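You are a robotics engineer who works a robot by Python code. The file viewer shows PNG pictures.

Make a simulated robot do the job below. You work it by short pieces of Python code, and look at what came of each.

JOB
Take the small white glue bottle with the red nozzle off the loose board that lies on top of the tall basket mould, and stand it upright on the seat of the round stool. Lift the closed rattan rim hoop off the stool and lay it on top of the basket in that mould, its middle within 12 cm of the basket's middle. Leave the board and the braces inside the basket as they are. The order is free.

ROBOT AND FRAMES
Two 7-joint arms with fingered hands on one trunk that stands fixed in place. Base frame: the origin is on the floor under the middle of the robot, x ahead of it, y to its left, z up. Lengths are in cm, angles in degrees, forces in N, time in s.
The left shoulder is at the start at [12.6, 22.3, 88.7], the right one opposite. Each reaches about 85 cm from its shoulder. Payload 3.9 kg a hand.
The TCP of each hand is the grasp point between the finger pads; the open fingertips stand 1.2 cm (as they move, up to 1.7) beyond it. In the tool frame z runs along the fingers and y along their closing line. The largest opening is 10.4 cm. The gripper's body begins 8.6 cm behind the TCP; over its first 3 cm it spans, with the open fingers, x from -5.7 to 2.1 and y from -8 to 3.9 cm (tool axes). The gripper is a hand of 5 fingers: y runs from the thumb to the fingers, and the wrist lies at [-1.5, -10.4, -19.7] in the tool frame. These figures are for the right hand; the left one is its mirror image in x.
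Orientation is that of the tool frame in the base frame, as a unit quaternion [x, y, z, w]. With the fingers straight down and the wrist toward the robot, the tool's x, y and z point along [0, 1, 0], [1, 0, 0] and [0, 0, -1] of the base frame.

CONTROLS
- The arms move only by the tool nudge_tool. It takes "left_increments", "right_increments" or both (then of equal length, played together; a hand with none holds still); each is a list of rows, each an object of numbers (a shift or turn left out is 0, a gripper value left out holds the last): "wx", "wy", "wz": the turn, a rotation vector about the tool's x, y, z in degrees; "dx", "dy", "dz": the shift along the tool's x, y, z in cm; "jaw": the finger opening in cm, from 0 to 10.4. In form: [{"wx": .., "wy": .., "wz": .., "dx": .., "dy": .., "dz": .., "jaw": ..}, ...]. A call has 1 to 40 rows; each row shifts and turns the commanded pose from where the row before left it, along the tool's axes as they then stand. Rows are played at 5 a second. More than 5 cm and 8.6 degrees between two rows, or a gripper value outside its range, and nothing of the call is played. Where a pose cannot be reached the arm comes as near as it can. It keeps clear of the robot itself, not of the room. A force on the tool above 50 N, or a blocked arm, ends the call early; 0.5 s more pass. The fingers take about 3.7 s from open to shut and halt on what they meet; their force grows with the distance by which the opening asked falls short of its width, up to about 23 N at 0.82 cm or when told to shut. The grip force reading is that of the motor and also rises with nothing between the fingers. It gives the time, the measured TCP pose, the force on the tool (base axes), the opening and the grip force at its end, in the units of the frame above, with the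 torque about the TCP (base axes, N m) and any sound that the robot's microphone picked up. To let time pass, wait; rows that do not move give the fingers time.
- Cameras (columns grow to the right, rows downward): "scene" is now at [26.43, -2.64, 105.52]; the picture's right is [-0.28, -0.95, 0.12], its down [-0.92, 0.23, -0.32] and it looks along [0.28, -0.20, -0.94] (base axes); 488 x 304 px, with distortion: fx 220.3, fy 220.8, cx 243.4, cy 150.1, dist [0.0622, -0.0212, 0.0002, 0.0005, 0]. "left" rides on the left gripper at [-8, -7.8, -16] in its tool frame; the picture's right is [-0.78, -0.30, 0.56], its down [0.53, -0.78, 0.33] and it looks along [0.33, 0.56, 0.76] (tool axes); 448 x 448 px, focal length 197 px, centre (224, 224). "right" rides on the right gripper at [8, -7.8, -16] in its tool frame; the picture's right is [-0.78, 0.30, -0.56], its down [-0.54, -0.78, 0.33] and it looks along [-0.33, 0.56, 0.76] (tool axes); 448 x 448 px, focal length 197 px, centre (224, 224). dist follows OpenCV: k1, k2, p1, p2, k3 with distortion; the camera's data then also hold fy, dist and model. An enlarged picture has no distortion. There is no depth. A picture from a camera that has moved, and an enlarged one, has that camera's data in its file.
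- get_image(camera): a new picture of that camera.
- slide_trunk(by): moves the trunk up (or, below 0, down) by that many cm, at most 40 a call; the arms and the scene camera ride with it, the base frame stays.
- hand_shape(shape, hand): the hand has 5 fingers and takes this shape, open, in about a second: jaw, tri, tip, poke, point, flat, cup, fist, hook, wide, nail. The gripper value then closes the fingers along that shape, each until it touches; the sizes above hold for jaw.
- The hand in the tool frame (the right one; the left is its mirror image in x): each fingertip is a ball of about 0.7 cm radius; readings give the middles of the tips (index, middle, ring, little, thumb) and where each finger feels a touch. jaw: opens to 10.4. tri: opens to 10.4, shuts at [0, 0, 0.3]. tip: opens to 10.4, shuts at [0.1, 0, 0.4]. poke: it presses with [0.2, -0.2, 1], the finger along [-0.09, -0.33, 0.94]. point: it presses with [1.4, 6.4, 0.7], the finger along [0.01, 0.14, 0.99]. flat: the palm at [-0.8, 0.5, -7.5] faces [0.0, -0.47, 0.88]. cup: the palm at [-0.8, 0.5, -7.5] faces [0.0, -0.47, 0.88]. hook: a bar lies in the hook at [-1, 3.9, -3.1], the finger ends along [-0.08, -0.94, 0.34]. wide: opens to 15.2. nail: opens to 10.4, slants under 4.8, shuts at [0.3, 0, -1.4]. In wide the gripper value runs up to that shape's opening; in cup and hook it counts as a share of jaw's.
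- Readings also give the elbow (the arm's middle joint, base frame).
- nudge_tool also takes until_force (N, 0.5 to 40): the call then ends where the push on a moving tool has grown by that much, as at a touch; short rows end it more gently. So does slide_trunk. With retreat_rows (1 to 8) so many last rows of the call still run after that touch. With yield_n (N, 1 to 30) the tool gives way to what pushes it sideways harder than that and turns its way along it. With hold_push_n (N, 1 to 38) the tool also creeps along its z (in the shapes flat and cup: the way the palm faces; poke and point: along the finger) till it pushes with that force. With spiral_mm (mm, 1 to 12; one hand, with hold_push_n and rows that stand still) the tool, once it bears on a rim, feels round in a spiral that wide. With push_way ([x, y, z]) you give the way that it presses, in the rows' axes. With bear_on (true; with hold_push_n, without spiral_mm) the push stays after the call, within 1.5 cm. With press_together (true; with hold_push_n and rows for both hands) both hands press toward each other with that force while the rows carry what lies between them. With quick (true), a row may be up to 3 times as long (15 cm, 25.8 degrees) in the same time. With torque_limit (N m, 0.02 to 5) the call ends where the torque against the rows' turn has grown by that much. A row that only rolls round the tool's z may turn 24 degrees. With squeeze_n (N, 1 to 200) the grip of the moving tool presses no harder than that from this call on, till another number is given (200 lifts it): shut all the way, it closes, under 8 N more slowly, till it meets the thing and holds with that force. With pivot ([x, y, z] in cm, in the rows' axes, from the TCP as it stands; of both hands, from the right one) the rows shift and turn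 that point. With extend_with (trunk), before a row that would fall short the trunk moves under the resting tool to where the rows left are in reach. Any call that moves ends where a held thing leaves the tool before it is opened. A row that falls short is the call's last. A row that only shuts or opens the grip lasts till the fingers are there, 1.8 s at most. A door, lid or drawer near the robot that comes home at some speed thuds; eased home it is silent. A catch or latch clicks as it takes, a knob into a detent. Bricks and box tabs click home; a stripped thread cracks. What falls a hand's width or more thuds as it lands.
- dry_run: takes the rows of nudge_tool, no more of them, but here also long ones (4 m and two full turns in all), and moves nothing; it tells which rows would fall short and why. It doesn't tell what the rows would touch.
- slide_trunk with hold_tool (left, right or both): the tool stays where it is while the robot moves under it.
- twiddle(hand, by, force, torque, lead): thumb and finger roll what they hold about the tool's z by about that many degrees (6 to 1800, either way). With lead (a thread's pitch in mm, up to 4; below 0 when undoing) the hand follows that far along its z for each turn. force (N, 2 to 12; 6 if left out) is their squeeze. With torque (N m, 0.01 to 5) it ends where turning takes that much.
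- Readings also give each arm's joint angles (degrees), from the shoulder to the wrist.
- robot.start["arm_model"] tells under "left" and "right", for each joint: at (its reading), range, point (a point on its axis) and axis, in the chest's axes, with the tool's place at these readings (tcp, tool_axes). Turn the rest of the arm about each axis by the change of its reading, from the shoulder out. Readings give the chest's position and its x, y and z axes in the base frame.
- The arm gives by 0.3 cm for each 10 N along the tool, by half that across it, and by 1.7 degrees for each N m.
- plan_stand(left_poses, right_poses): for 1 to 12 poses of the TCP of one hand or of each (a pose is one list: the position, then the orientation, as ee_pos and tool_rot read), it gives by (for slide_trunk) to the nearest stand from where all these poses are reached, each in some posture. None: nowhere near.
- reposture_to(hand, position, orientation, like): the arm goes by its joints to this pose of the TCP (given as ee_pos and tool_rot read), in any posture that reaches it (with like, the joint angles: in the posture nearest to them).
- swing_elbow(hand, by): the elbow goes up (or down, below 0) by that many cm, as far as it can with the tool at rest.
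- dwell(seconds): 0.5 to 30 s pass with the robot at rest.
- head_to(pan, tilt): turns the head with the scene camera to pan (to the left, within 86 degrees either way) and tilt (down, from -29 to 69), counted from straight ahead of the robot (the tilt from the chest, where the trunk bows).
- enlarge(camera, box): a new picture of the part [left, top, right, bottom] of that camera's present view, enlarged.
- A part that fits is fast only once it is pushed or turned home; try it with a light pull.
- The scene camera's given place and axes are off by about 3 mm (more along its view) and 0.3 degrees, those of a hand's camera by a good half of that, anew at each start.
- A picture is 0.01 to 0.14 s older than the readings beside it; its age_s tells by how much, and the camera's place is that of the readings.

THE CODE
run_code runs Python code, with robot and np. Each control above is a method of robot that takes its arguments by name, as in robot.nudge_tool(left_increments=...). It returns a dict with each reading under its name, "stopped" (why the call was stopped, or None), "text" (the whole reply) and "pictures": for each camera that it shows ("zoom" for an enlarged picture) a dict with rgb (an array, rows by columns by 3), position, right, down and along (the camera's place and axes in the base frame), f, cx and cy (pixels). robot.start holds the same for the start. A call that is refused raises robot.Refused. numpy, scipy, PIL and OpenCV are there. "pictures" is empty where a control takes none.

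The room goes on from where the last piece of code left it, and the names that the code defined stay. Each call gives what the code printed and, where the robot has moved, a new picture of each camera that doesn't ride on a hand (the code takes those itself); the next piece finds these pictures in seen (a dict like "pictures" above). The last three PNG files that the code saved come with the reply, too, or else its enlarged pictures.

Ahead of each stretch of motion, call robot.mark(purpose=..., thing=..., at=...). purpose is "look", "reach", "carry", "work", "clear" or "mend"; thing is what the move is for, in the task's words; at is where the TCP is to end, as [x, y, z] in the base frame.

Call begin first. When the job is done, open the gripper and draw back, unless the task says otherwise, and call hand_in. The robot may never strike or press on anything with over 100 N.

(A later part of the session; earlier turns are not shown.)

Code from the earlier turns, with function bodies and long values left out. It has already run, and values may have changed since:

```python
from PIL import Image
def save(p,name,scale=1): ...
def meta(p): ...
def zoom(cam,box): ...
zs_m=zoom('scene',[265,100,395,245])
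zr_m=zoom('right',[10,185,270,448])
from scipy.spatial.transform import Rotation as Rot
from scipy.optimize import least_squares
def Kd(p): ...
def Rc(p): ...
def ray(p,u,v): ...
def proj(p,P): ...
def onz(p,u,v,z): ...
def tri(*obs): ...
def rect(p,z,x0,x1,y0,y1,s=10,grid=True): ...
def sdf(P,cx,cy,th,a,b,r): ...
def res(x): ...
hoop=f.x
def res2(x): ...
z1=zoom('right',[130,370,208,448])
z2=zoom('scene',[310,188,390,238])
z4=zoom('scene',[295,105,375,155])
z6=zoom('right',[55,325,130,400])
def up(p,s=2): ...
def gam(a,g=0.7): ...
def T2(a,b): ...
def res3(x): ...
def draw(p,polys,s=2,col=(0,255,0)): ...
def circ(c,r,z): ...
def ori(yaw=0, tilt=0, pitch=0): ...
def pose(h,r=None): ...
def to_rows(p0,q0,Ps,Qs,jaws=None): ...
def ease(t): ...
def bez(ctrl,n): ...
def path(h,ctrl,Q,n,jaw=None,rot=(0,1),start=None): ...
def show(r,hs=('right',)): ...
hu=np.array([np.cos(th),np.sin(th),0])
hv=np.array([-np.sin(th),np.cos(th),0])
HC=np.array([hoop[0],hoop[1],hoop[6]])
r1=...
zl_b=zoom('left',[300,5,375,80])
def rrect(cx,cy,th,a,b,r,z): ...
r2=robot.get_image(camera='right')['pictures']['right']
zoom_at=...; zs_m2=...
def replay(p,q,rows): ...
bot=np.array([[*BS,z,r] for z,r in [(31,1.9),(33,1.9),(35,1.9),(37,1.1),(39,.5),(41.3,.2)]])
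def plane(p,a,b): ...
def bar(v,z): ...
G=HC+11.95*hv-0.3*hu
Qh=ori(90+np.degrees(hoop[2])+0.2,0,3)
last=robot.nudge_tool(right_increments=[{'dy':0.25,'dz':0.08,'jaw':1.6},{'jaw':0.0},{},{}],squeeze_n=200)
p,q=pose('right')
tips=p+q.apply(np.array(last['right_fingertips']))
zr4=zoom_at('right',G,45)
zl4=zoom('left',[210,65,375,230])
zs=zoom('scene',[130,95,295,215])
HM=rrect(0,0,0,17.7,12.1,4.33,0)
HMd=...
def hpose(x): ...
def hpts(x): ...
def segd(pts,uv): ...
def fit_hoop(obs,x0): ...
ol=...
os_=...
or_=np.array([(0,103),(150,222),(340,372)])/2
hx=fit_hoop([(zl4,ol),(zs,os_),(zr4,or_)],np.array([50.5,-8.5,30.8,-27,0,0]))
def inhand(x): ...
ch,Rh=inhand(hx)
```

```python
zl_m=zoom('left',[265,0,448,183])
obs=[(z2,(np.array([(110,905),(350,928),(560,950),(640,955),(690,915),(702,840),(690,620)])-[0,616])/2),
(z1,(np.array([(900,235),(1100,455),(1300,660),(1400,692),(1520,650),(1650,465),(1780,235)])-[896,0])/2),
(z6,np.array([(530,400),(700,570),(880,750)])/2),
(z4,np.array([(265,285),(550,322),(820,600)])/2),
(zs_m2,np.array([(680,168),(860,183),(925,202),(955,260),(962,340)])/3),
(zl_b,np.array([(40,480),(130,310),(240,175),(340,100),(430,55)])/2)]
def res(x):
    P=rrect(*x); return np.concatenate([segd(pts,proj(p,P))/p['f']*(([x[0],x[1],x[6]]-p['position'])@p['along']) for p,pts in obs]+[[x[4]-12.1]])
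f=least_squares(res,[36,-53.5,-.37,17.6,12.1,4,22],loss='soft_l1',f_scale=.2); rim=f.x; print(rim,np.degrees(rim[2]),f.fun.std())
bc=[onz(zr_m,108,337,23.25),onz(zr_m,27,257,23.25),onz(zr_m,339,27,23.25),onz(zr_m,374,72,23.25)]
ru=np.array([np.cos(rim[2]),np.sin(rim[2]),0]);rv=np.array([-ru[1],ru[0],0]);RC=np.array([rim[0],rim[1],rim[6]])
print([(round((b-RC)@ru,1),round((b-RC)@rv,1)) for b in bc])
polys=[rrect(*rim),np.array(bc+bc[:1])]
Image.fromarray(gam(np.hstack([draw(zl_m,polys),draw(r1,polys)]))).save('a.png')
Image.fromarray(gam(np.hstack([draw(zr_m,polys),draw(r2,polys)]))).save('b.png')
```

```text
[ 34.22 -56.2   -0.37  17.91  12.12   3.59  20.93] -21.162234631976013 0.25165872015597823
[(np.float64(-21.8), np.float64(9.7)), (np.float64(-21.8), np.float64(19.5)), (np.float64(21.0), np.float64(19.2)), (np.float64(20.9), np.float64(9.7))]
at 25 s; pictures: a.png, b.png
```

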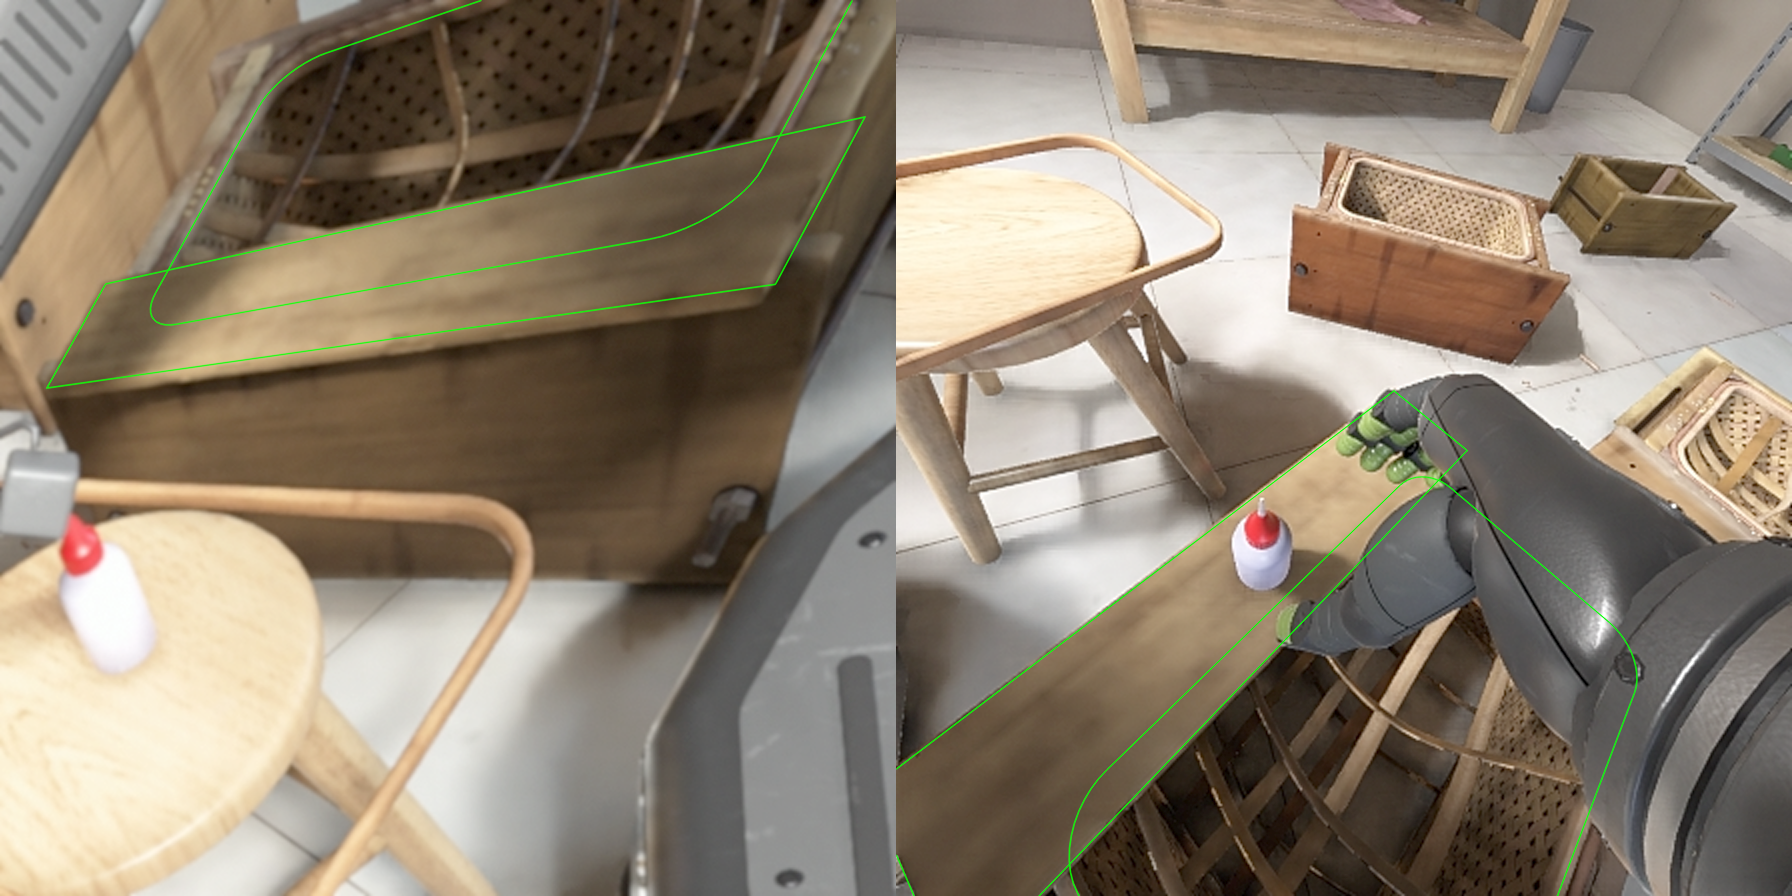

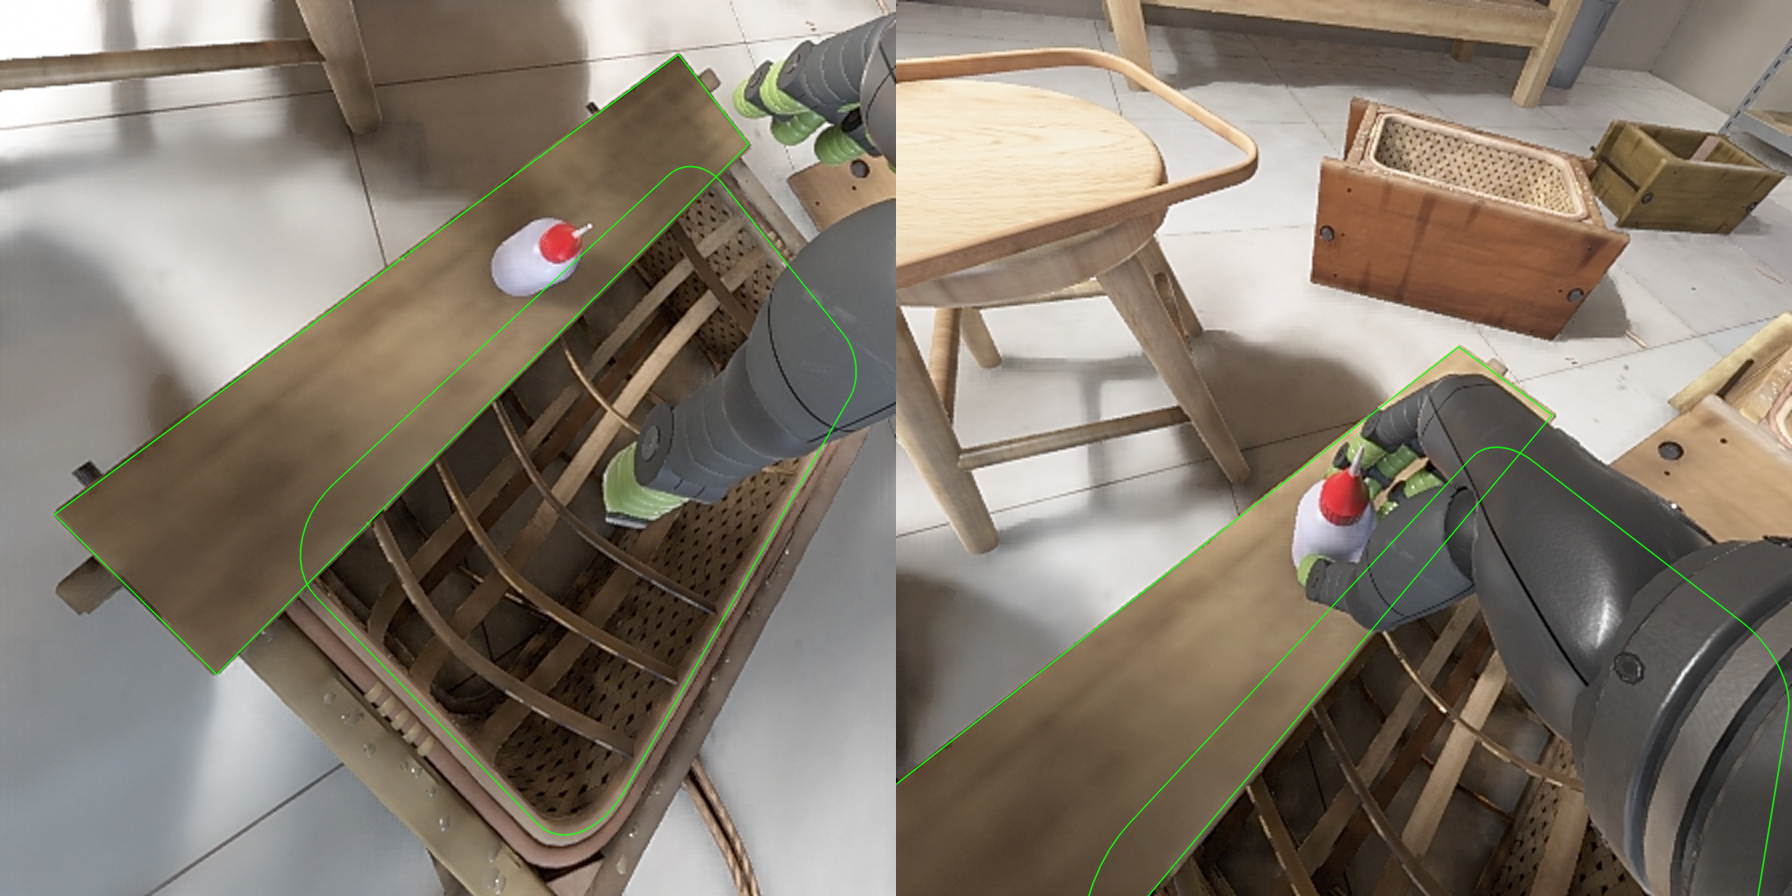

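```python
p,q=pose('right')
xt=np.r_[(RC-0.25*rv-0.3*ru)[:2],23.25,np.degrees(rim[2]),0,3.0]
def hand_for(x):
    c,R=hpose(x);Q=R*Rh.inv();return c-Q.apply(ch),Q
Pt,Qt=hand_for(xt); print(Pt,(q.inv()*Qt).as_rotvec(degrees=True))
apex=p+[0,0,15]-5*hv
rr=path('right',[p+[0,0,11],apex],q,10)
r2_=path('right',[apex-22*hv+[0,0,5],Pt+[0,0,22],Pt+[0,0,2.5]],Qt,24,start=(apex,q))
d=robot.dry_run(right_increments=rr+r2_+path('right',[Pt],Qt,3,start=(Pt+[0,0,2.5],Qt)));print(d['text'])
if 'every row' in d['text']:
    robot.mark(purpose='carry',thing='rattan rim hoop',at=Pt.tolist())
    last=robot.nudge_tool(right_increments=rr); show(last)
    p,q=pose('right')
    def pred():
        p,q=pose('right'); return np.r_[p+q.apply(ch),(q*Rh).as_euler('ZYX',degrees=True)]
    hp=pred(); polys=[hpts(hp)]
    zl5=zoom_at('left',hp[:3],110); zs5=zoom_at('scene',hp[:3],80); zr5=zoom_at('right',p,100)
    Image.fromarray(np.hstack([draw(zr5,polys),draw(zl5,polys)])).save('a.png'); Image.fromarray(draw(zs5,polys)).save('b.png')
```

```text
[ 37.88 -45.18  24.08] [-5.27 -0.5  -5.88]
every row is in reach
right fingertips at the last pose, as now bent (base frame): [[37.8, -44.1, 23.9], [39.2, -44.6, 23.9], [40.7, -45.2, 24.4], [42.3, -45.6, 25.5], [37.7, -45.9, 24.2]]
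t 27.0 stopped None
  right_ee_pos [54.03, -2.54, 46.07]
  right_tool_rot [0.172, 0.985, -0.027, -0.005]
  right_force [-0.1, 0.0, -0.3]
  right_torque [0.07, 0.01, 0.03]
  right_finger_gap 0.94
  right_grasp_force 23.3
  right_shape jaw
  right_fingertips [[0.56, 1.02, 0.34], [-1.12, 0.96, 0.3], [-2.69, 1.05, 0.1], [-4.34, 0.82, -1.25], [0.07, -0.43, 0.04]]
  right_touch [[0.43, 0.73, 0.3], [-0.98, 0.44, 0.3], [-2.66, 0.45, 0.07], None, [0.02, -0.04, -0.01]]
  right_joint angles [60.3, 24.0, -54.2, 92.4, 54.8, -64.4, -22.8]
  right_elbow [31.44, -34.08, 64.69]
  right joints allow a turn about the tool's z of [140.0, -150.0]
  trunk travel left (down, up) [-4.4, 34.8]
at 27 s; pictures: scene, a.png, b.png
```

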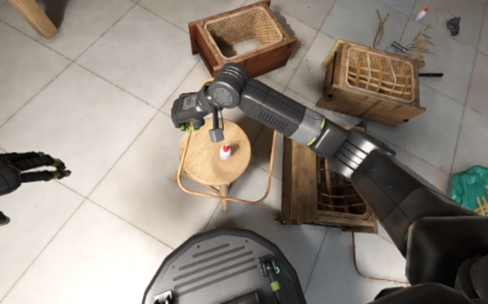

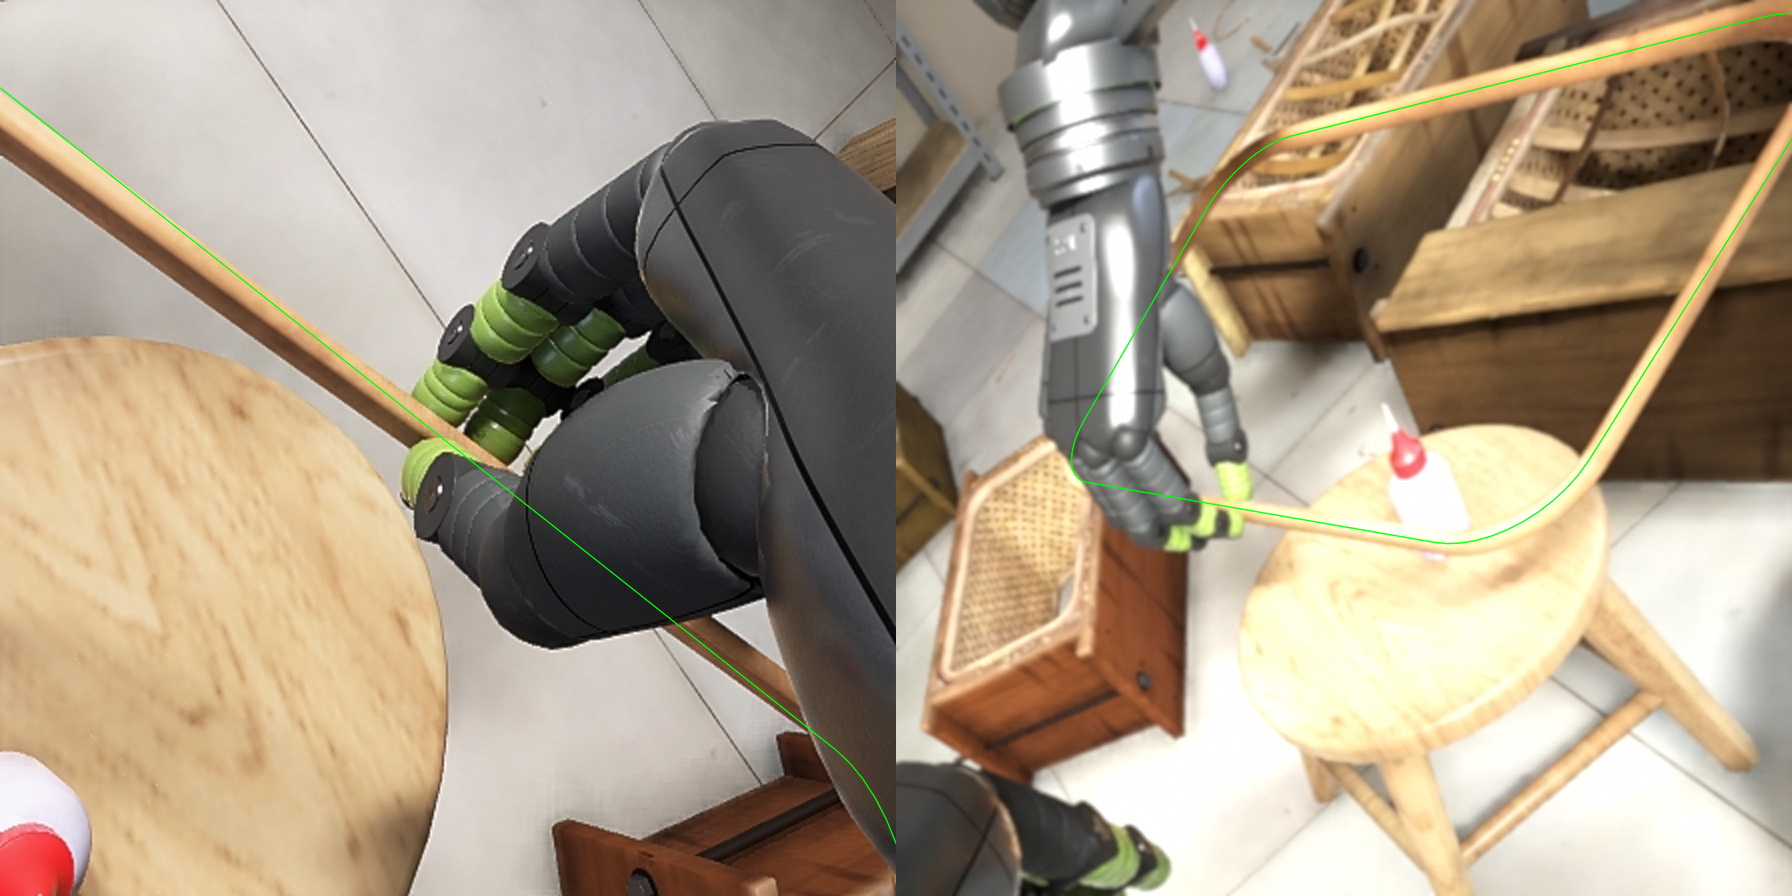

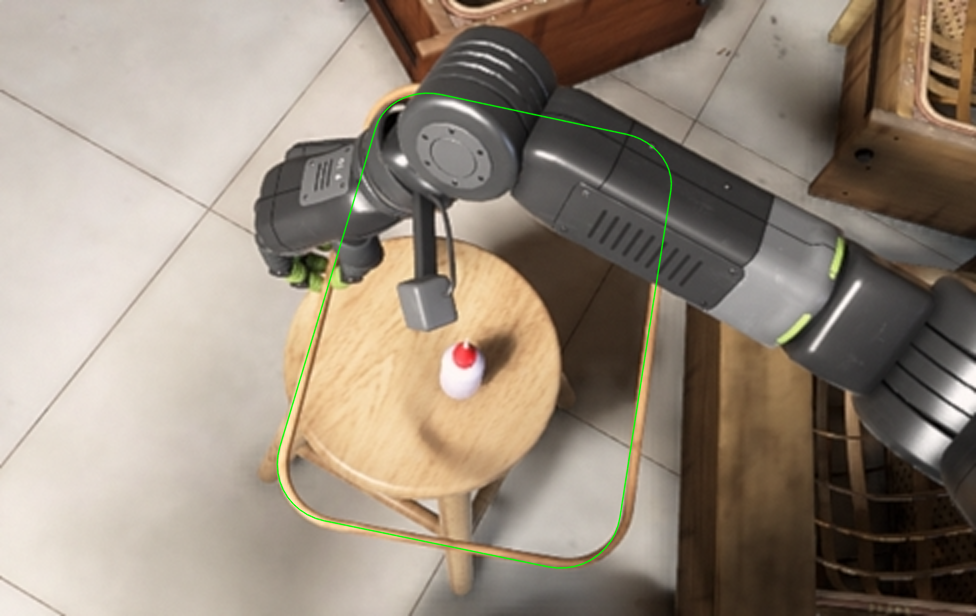

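```python
ol=(np.array([(1270,516),(1360,533),(1500,543),(1570,502),(1650,365),(1750,190),(1700,35),(1600,58),(1450,96),(1320,128),(1240,162),(1195,222)])-[896,0])/2
os_=np.array([(325,310),(305,385),(286,460),(295,500),(330,521),(440,543),(550,561),(600,557),(624,520),(638,430),(654,310),(415,90),(385,100),(369,128)])/2
or_=np.array([(0,121),(200,267),(380,399),(720,647),(780,692)])/2
hx=fit_hoop([(zl5,ol),(zs5,os_),(zr5,or_)],hp); ch,Rh=inhand(hx); print(ch)
Pt,Qt=hand_for(xt); print(Pt,(q.inv()*Qt).as_rotvec(degrees=True))
rr=path('right',[p-22*hv+[0,0,4],Pt+[0,0,22],Pt+[0,0,2.5]],Qt,24,rot=(0.2,0.9))
for P,Q in replay(p,q,rr):
    Hh=P+Q.apply(ch+Rh.apply(HMd))
    D=np.linalg.norm(Hh[:,None]-bot[None,:,:3],axis=2)-bot[:,3]
    print(P,round(D.min(),1),end=' | ')
d=robot.dry_run(right_increments=rr);print(d['text'])
if 'every row' in d['text'] and abs(Pt[2]-24.1)<1:
    robot.mark(purpose='carry',thing='rattan rim hoop',at=Pt.tolist())
    last=robot.nudge_tool(right_increments=rr); show(last)
    p,q=pose('right')
    hp=pred(); polys=[hpts(hp)]
    zl6=zoom('left',[265,0,448,183]); zs6=zoom_at('scene',hp[:3],70); zr6=robot.get_image(camera='right')['pictures']['right']
    Image.fromarray(gam(np.hstack([draw(zr6,polys),draw(zl6,polys)]))).save('a.png'); Image.fromarray(gam(draw(zs6,polys,3))).save('b.png')
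```

```text
hoop [ 49.08 -13.36  46.17 -25.19  -1.53  -3.34] rms 0.16 max 0.39
[  0.99 -11.84   0.55]
[ 38.   -45.24  24.47] [-6.42  0.92 -4.17]
[53.95 -2.76 46.11] 11.1 | [53.71 -3.43 46.24] 10.5 | [53.31 -4.54 46.43] 9.5 | [52.75 -6.06 46.67] 8.2 | [52.05 -7.98 46.94] 6.8 | [ 51.21 -10.26  47.19] 5.6 | [ 50.25 -12.87  47.4 ] 5.2 | [ 49.18 -15.75  47.51] 6.3 | [ 48.02 -18.87  47.49] 8.4 | [ 46.8  -22.15  47.29] 11.3 | [ 45.53 -25.52  46.86] 14.4 | [ 44.24 -28.92  46.16] 17.7 | [ 42.99 -32.24  45.12] 21.0 | [ 41.79 -35.37  43.72] 23.7 | [ 40.72 -38.18  41.93] 26.1 | [ 39.8  -40.56  39.81] 28.3 | [ 39.09 -42.41  37.45] 30.0 | [ 38.6  -43.7   35.03] 31.4 | [ 38.29 -44.5   32.75] 32.2 | [ 38.12 -44.94  30.75] 32.7 | [ 38.04 -45.15  29.12] 33.0 | [ 38.01 -45.22  27.93] 33.2 | [ 38.   -45.24  27.21] 33.3 | [ 38.   -45.24  26.97] 33.3 | every row is in reach
right fingertips at the last pose, as now bent (base frame): [[37.7, -44.0, 26.5], [39.2, -44.6, 26.5], [40.8, -45.0, 26.6], [42.2, -45.7, 27.9], [37.7, -45.7, 26.7]]
t 32.3 stopped None
  right_ee_pos [37.77, -45.37, 26.67]
  right_tool_rot [0.139, 0.99, 0.028, -0.003]
  right_force [-0.5, -0.3, -0.9]
  right_torque [0.01, 0.01, -0.05]
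  right_finger_gap 0.9
  right_grasp_force 23.1
  right_shape jaw
  right_fingertips [[0.22, 1.12, 0.34], [-1.17, 0.85, 0.32], [-2.72, 0.78, -0.05], [-4.34, 0.82, -1.25], [-0.09, -0.51, -0.06]]
  right_touch [[0.19, 0.72, 0.36], [-1.09, 0.48, 0.31], [-2.62, 0.26, 0.12], None, [-0.05, -0.15, 0.01]]
  right_joint angles [32.1, 49.2, -34.0, 43.5, 117.7, -63.5, -124.7]
  right_elbow [17.05, -46.16, 67.2]
  right joints allow a turn about the tool's z of [100.0, -70.0]
  trunk travel left (down, up) [-4.4, 34.8]
at 32 s; pictures: scene, a.png, b.png
```

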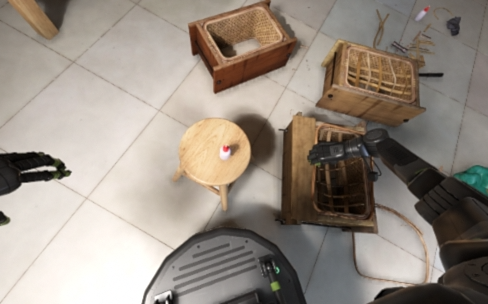

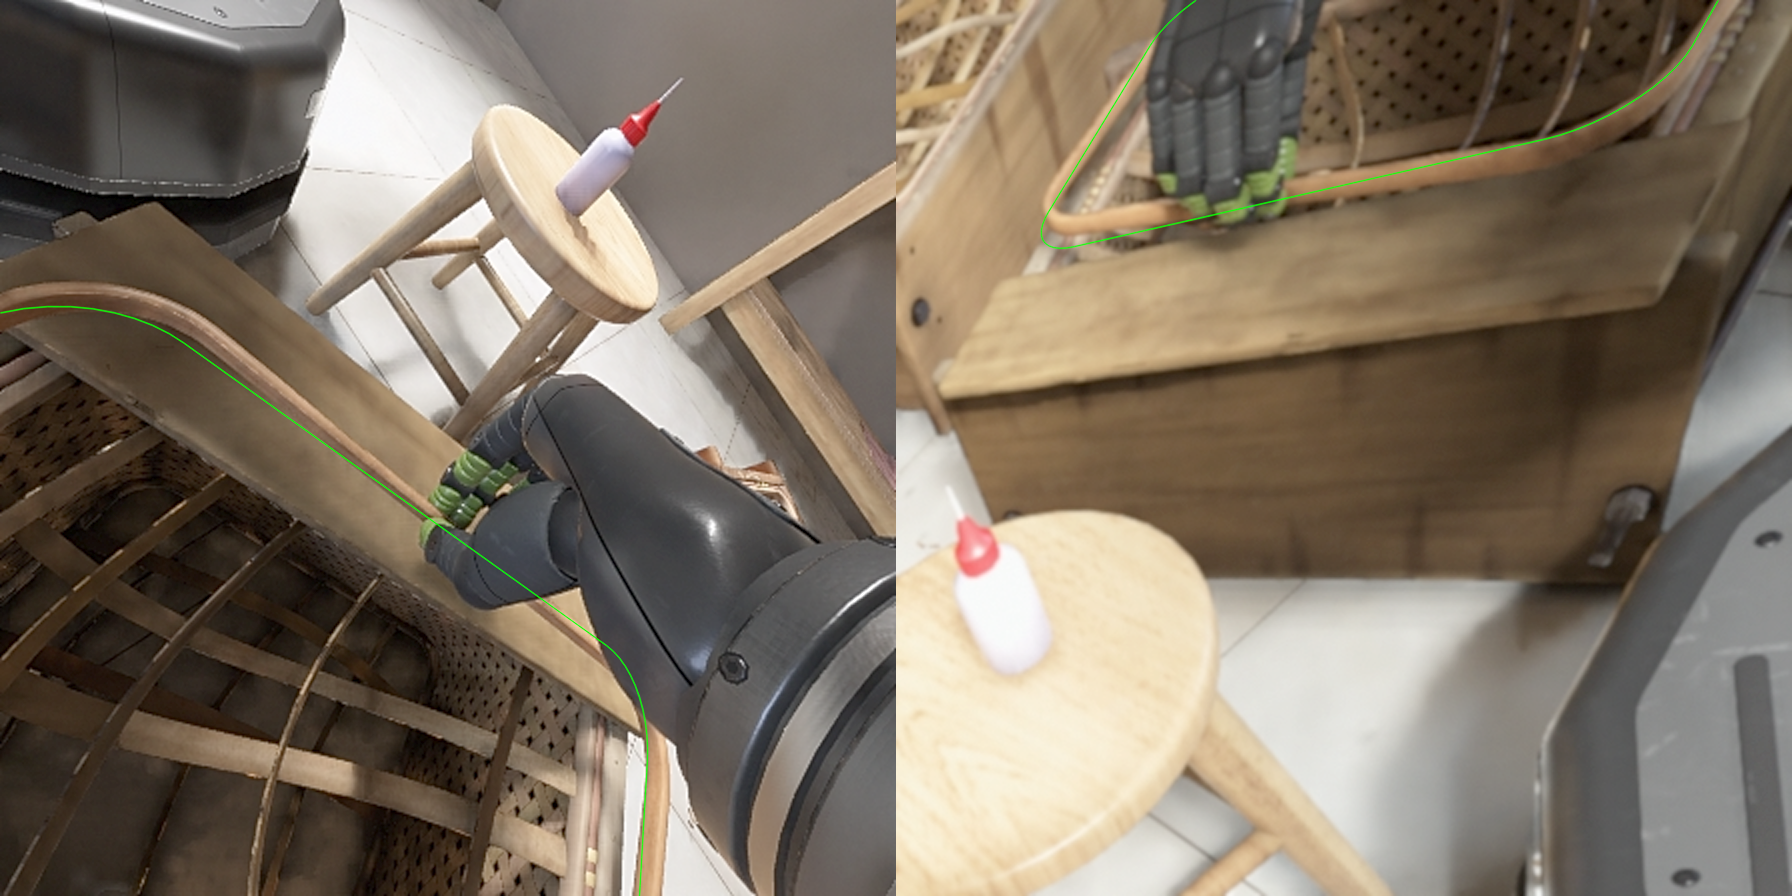

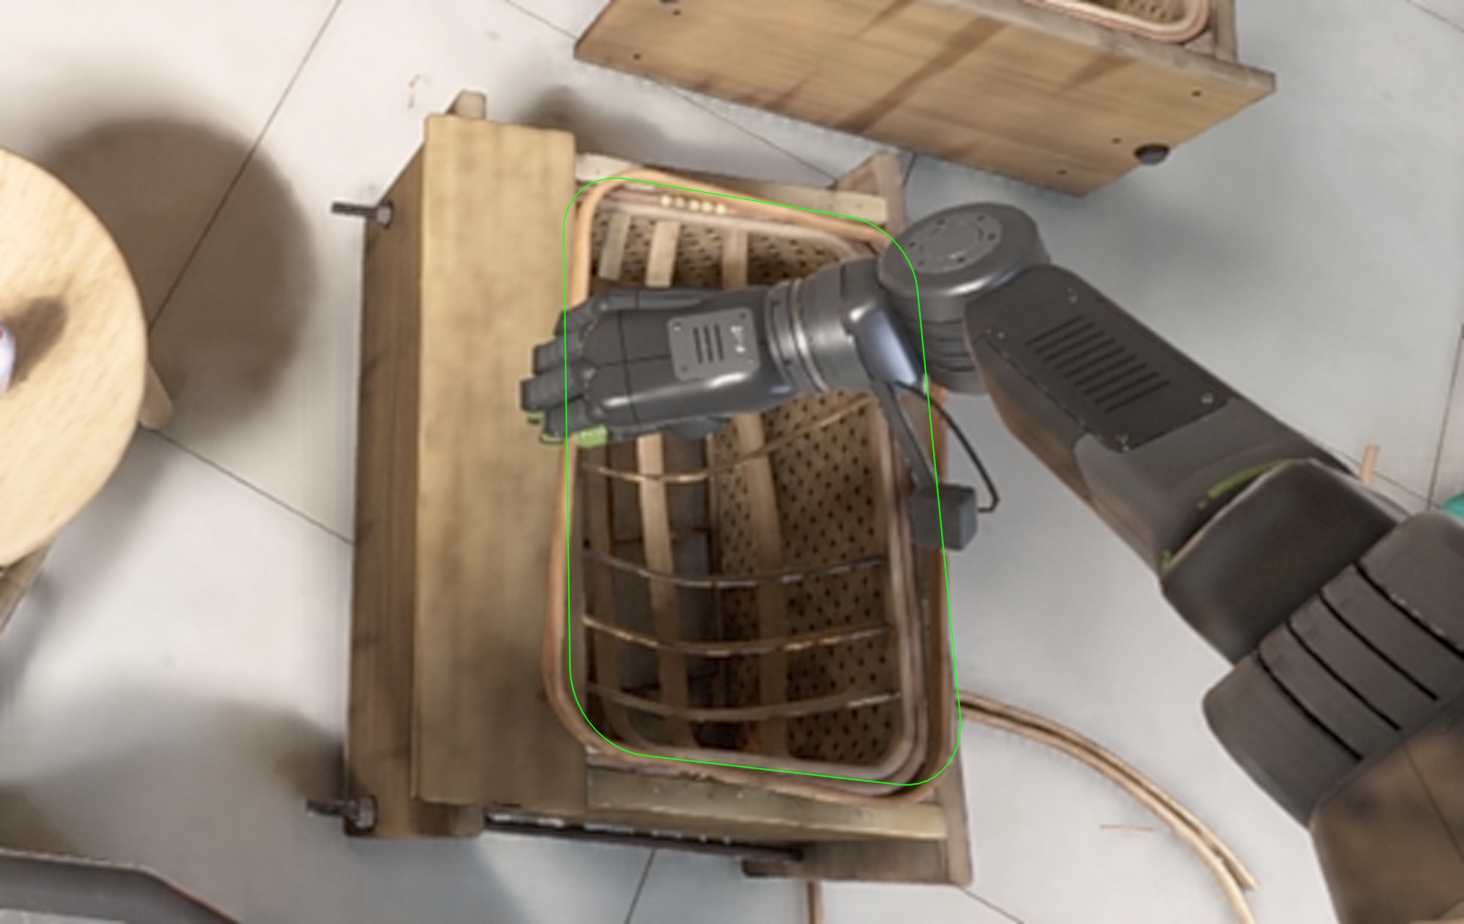

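```python
ol=(np.array([(1140,72),(1100,132),(1057,195),(1070,223),(1160,213),(1300,193),(1450,168),(1570,146),(1650,102),(1710,30)])-[896,0])/2
os_=np.array([(578,290),(587,220),(605,187),(640,175),(720,195),(800,217),(870,232),(566,460),(556,560),(550,650),(563,712),(610,755),(700,772),(800,790),(880,797),(925,783),(946,730),(944,640),(940,570),(938,420)])/3
or_=np.array([(10,310),(60,293),(120,297),(190,322),(300,405),(410,497),(560,620),(595,650),(655,760),(657,830),(650,890)])/2
hx=fit_hoop([(zl6,ol),(zs6,os_),(zr6,or_)],hp); ch,Rh=inhand(hx); print(ch)
Pt,Qt=hand_for(xt); print(Pt,(q.inv()*Qt).as_rotvec(degrees=True))
Hh=hpts(hx);print(Hh[:,2].min(),Hh[:,2].max())
tips=Pt+Qt.apply(np.array(last['right_fingertips'])); print(np.c_[(tips-RC)@ru,(tips-RC)@rv,tips[:,2]])
print(robot.dry_run(right_increments=path('right',[Pt-[0,0,.5]],Qt,6))['text'])
low=hpts(xt)-[0,0,0.6]
Image.fromarray(gam(np.hstack([draw(zr_m,[low]),draw(z1,[low])]))).save('a.png'); Image.fromarray(gam(np.vstack([draw(zs_m2,[low]),draw(z2,[low])]))).save('b.png')
```

```text
hoop [ 32.92 -56.12  25.7  -25.98  -1.5    3.23] rms 0.15 max 0.5
[  1.7  -11.71   0.36]
[ 37.81 -45.21  24.19] [ 0.09  1.78 -4.73]
24.640835485143946 26.751500797416256
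[[-1.05 12.63 23.92]
 [ 0.37 12.6  23.87]
 [ 1.92 12.79 24.17]
 [ 3.57 13.05 25.3 ]
 [-0.44 11.06 24.21]]
every row is in reach
right fingertips at the last pose, as now bent (base frame): [[37.9, -43.9, 23.5], [39.2, -44.4, 23.4], [40.8, -44.8, 23.7], [42.3, -45.2, 24.8], [37.9, -45.7, 23.7]]
at 32 s; pictures: scene, a.png, b.png
```

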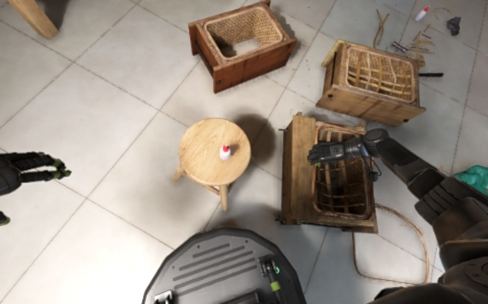

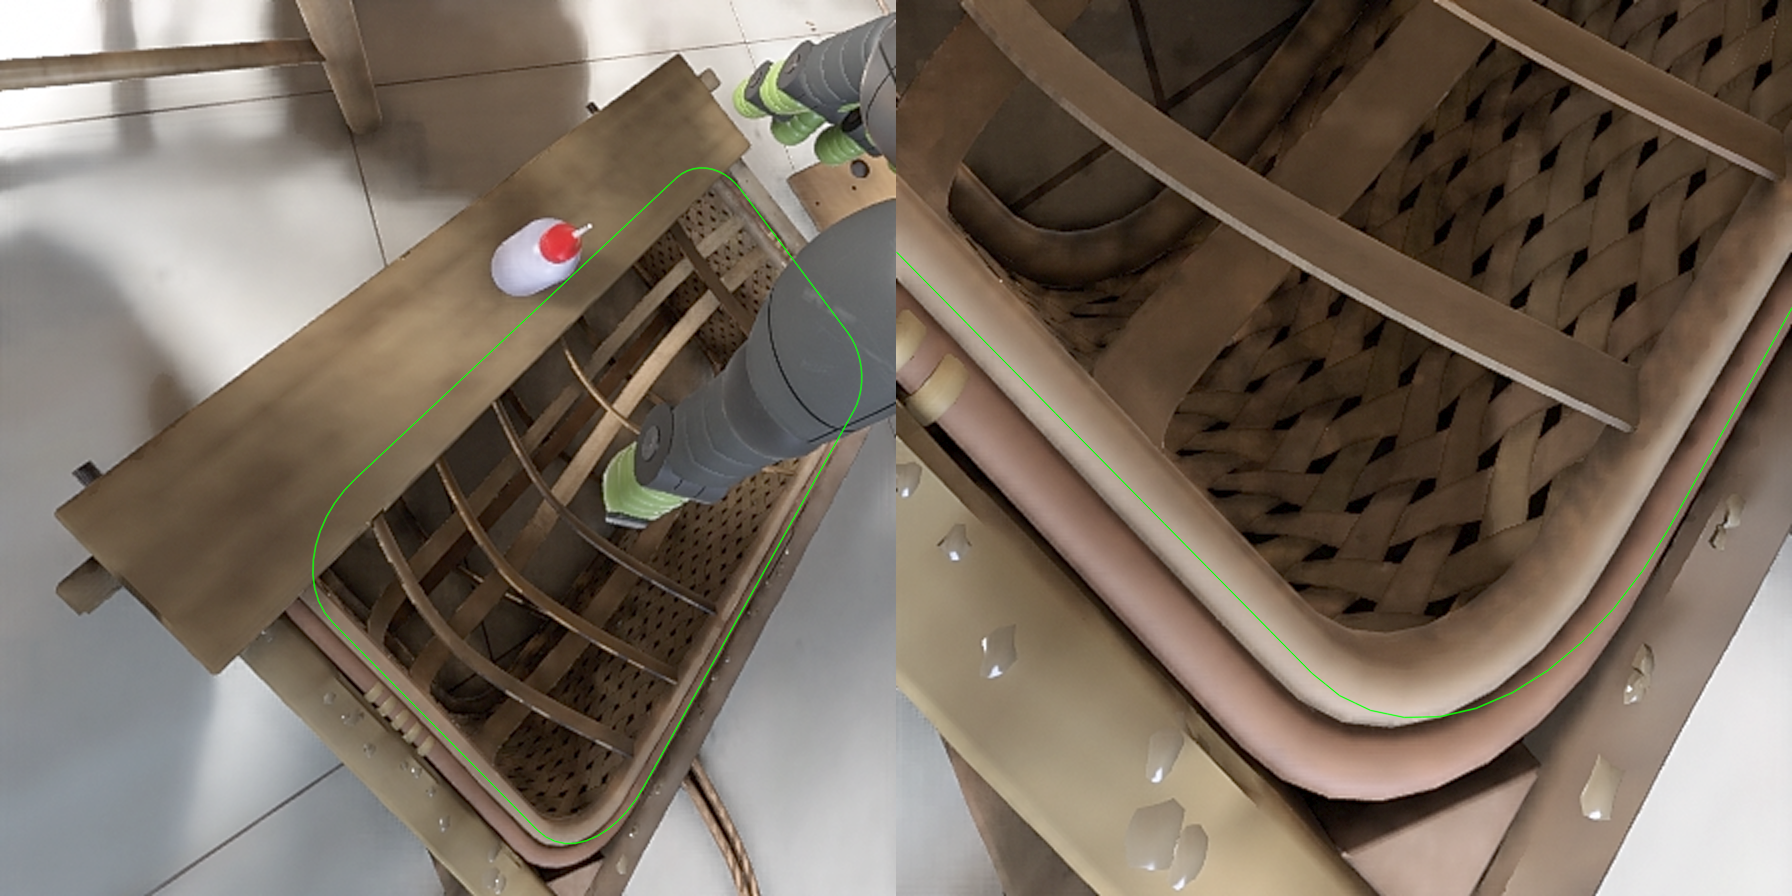

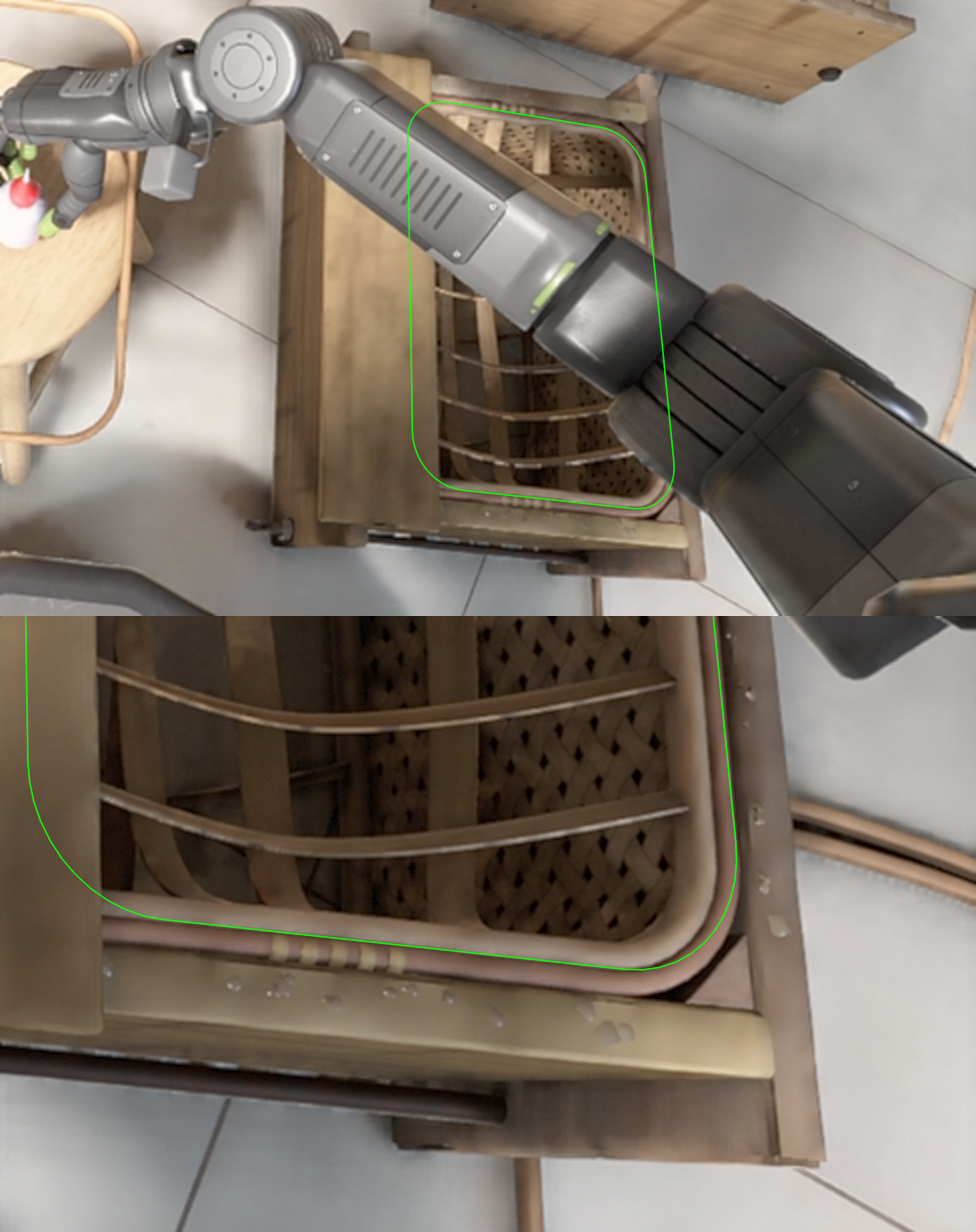

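```python
xt[:2]+=0.25*rv[:2]
Pt,Qt=hand_for(xt)
robot.mark(purpose='carry',thing='rattan rim hoop',at=Pt.tolist())
rr=path('right',[Pt+[0,0,1],Pt-[0,0,.25]],Qt,10,rot=(0,0.7))
last=robot.nudge_tool(right_increments=rr+[{},{}],until_force=2.5); show(last)
p,q=pose('right'); hp=pred(); print(hp); polys=[hpts(hp)]
zl7=zoom('left',[265,0,448,183]); zs7=zoom_at('scene',hp[:3],70); zr7=robot.get_image(camera='right')['pictures']['right']
Image.fromarray(gam(np.hstack([draw(zr7,polys),draw(zl7,polys)]))).save('a.png'); Image.fromarray(gam(up(zs7,3))).save('b.png')
```

```text
t 34.7 stopped stopped in row 9 (right hand): the force on the tool changed by as much as was asked; the commanded pose now lies on the row's line, as far along as the tool got
  right_ee_pos [38.01, -44.64, 24.43]
  right_tool_rot [0.096, 0.995, 0.029, -0.015]
  right_force [0.1, 0.4, 0.5]
  right_torque [-0.02, -0.08, -0.04]
  right_finger_gap 0.85
  right_grasp_force 22.9
  right_shape jaw
  right_fingertips [[0.29, 0.93, 0.34], [-1.19, 0.97, 0.35], [-2.7, 0.78, 0.14], [-4.34, 0.82, -1.25], [-0.09, -0.51, -0.06]]
  right_touch [[0.29, 0.67, 0.24], [-1.07, 0.61, 0.38], [-2.71, 0.27, 0.06], None, [-0.06, -0.11, 0.11]]
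  right_joint angles [40.7, 42.3, -36.8, 28.0, 113.3, -69.7, -133.0]
  right_elbow [20.99, -43.45, 65.28]
  right joints allow a turn about the tool's z of [110.0, -10.0]
  trunk travel left (down, up) [-4.4, 34.7]
[ 34.09 -55.77  23.49 -20.99  -0.27   3.02]
at 35 s; pictures: scene, a.png, b.png
```

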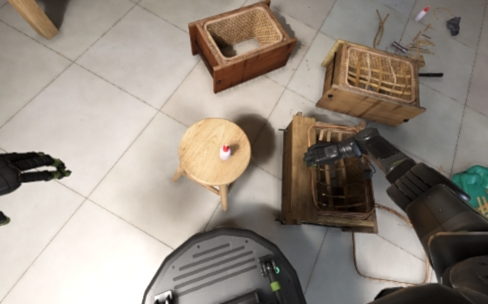

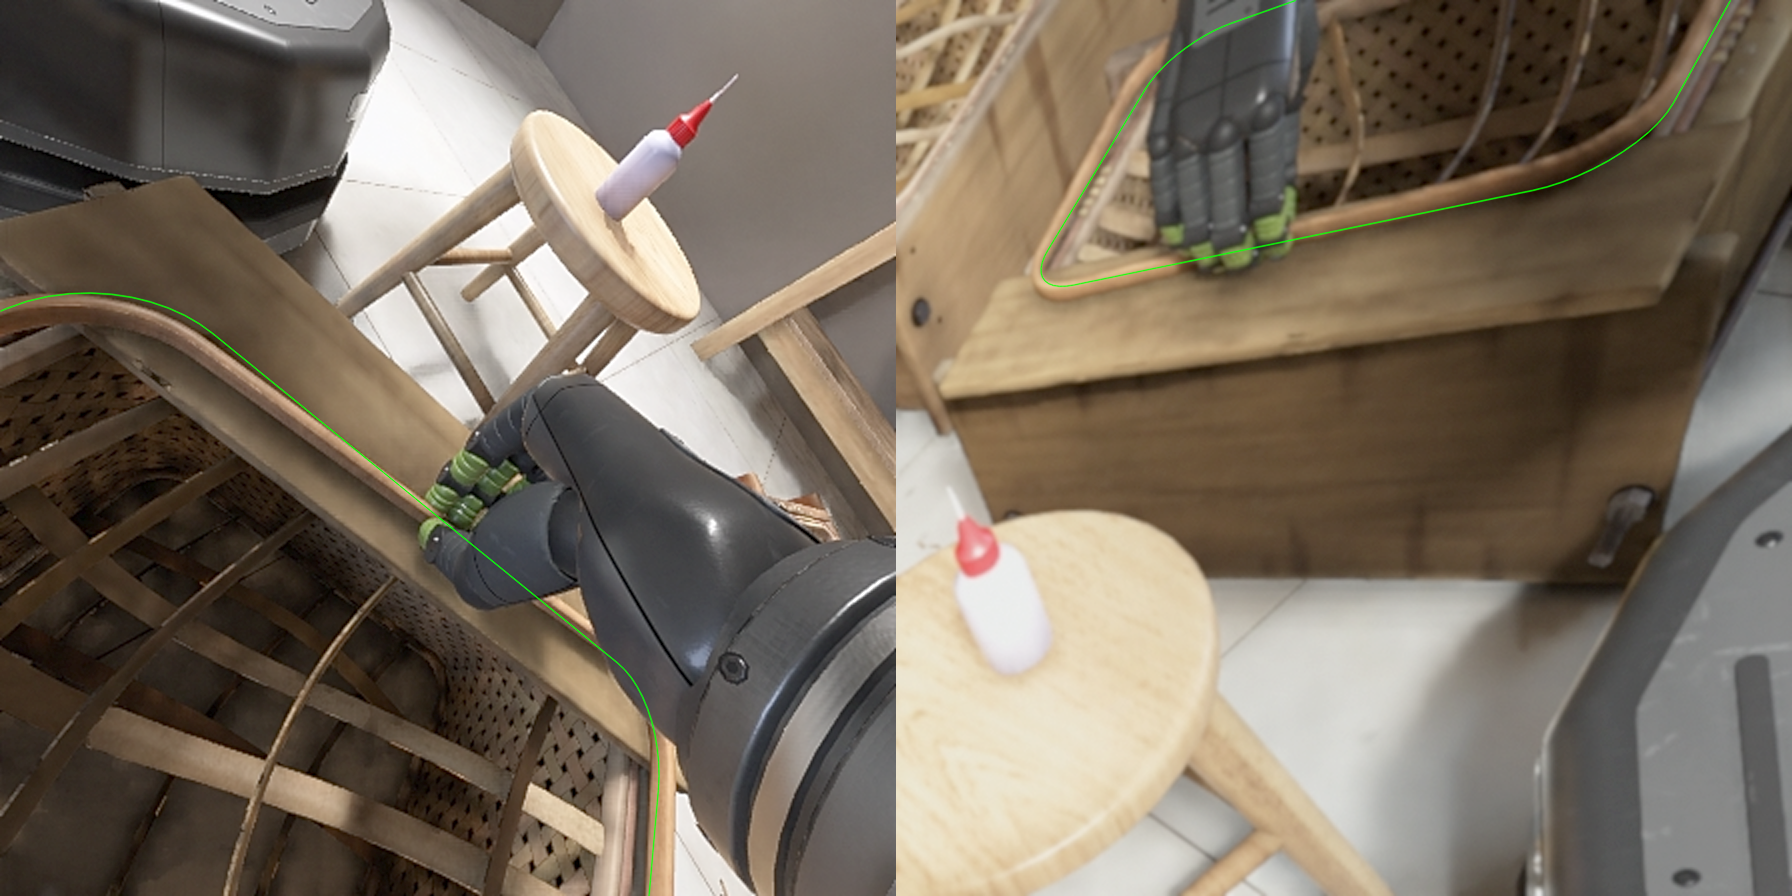

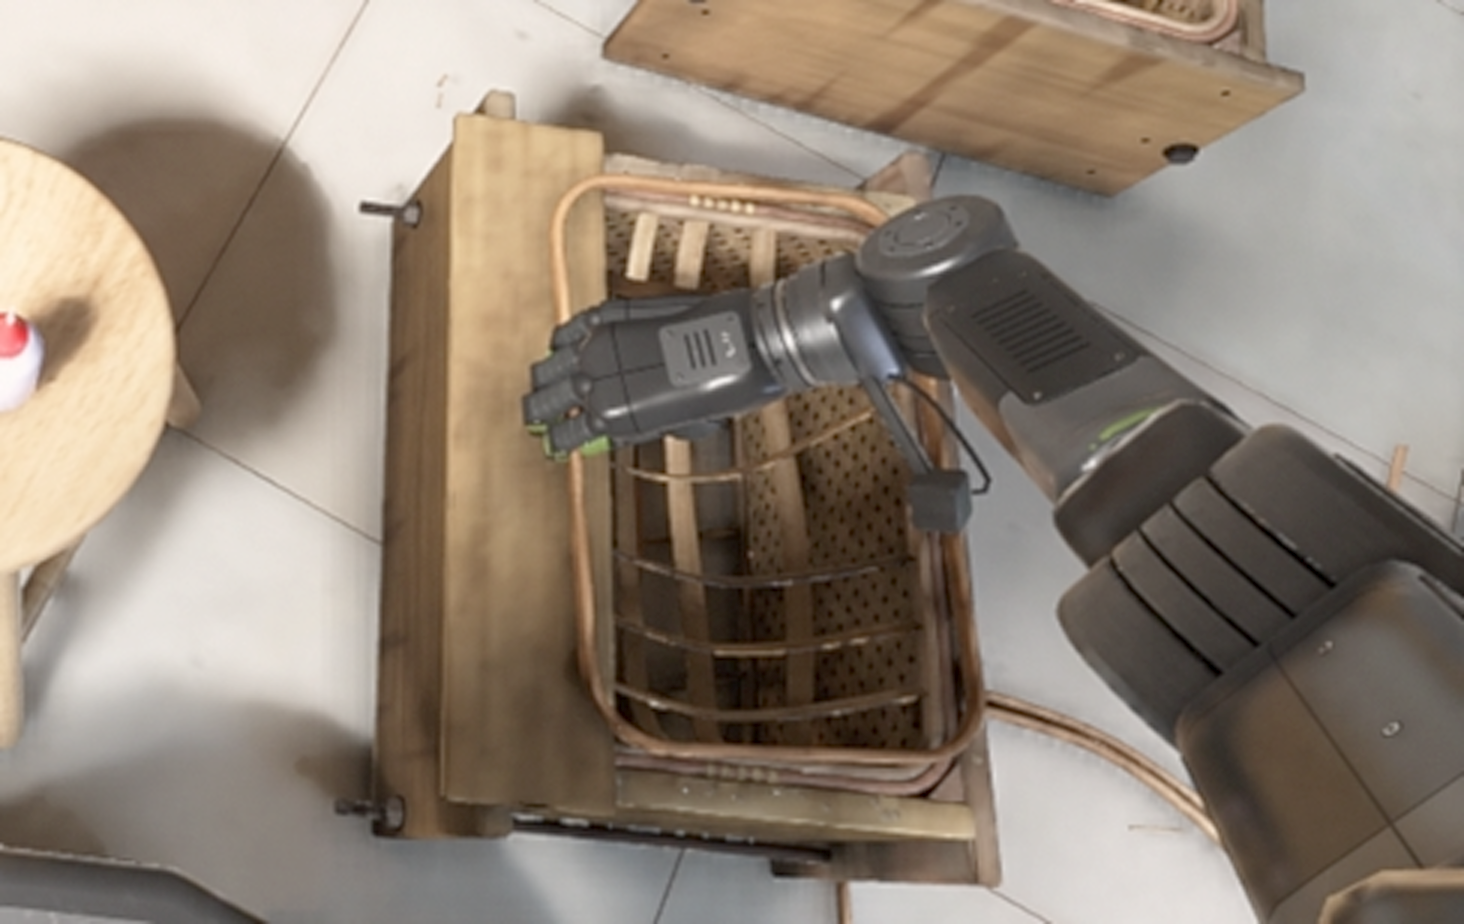

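```python
ol=(np.array([(1150,62),(1110,130),(1065,215),(1040,275),(1070,291),(1160,267),(1310,230),(1450,194),(1560,166),(1650,113),(1705,30)])-[896,0])/2
os_=np.array([(563,310),(558,240),(570,200),(610,183),(700,189),(800,196),(860,208),(574,480),(582,580),(590,670),(612,720),(660,747),(750,752),(850,757),(925,760),(965,740),(975,700),(965,610),(955,550),(932,400)])/3
or_=np.array([(10,327),(70,313),(130,319),(200,349),(300,417),(410,497),(560,606),(585,623),(666,760),(667,830),(662,890)])/2
hx=fit_hoop([(zl7,ol),(zs7,os_),(zr7,or_)],hp)
c,R=hpose(hx)
K=c+R.apply([[13,12.1,-.62],[-13,12.1,-.62],[-13,-12.1,-.62],[13,-12.1,-.62],[17.7,0,-.62],[-17.7,0,-.62]])
print(np.c_[(K-RC)@ru,(K-RC)@rv,K[:,2]])
low=hpts(np.r_[hx[:2],22.65,hx[3],0,3])
Image.fromarray(gam(np.hstack([draw(zs_m2,[low]),draw(zs_m,[low])]))).save('b.png')
```

```text
hoop [ 34.61 -56.29  23.86 -17.66  -0.25   1.4 ] rms 0.13 max 0.4
[[ 12.64  12.94  23.6 ]
 [-13.32  11.35  23.48]
 [-11.84 -12.8   22.89]
 [ 14.12 -11.21  23.  ]
 [ 18.07   1.15  23.32]
 [-17.27  -1.01  23.17]]
at 35 s; pictures: b.png
```

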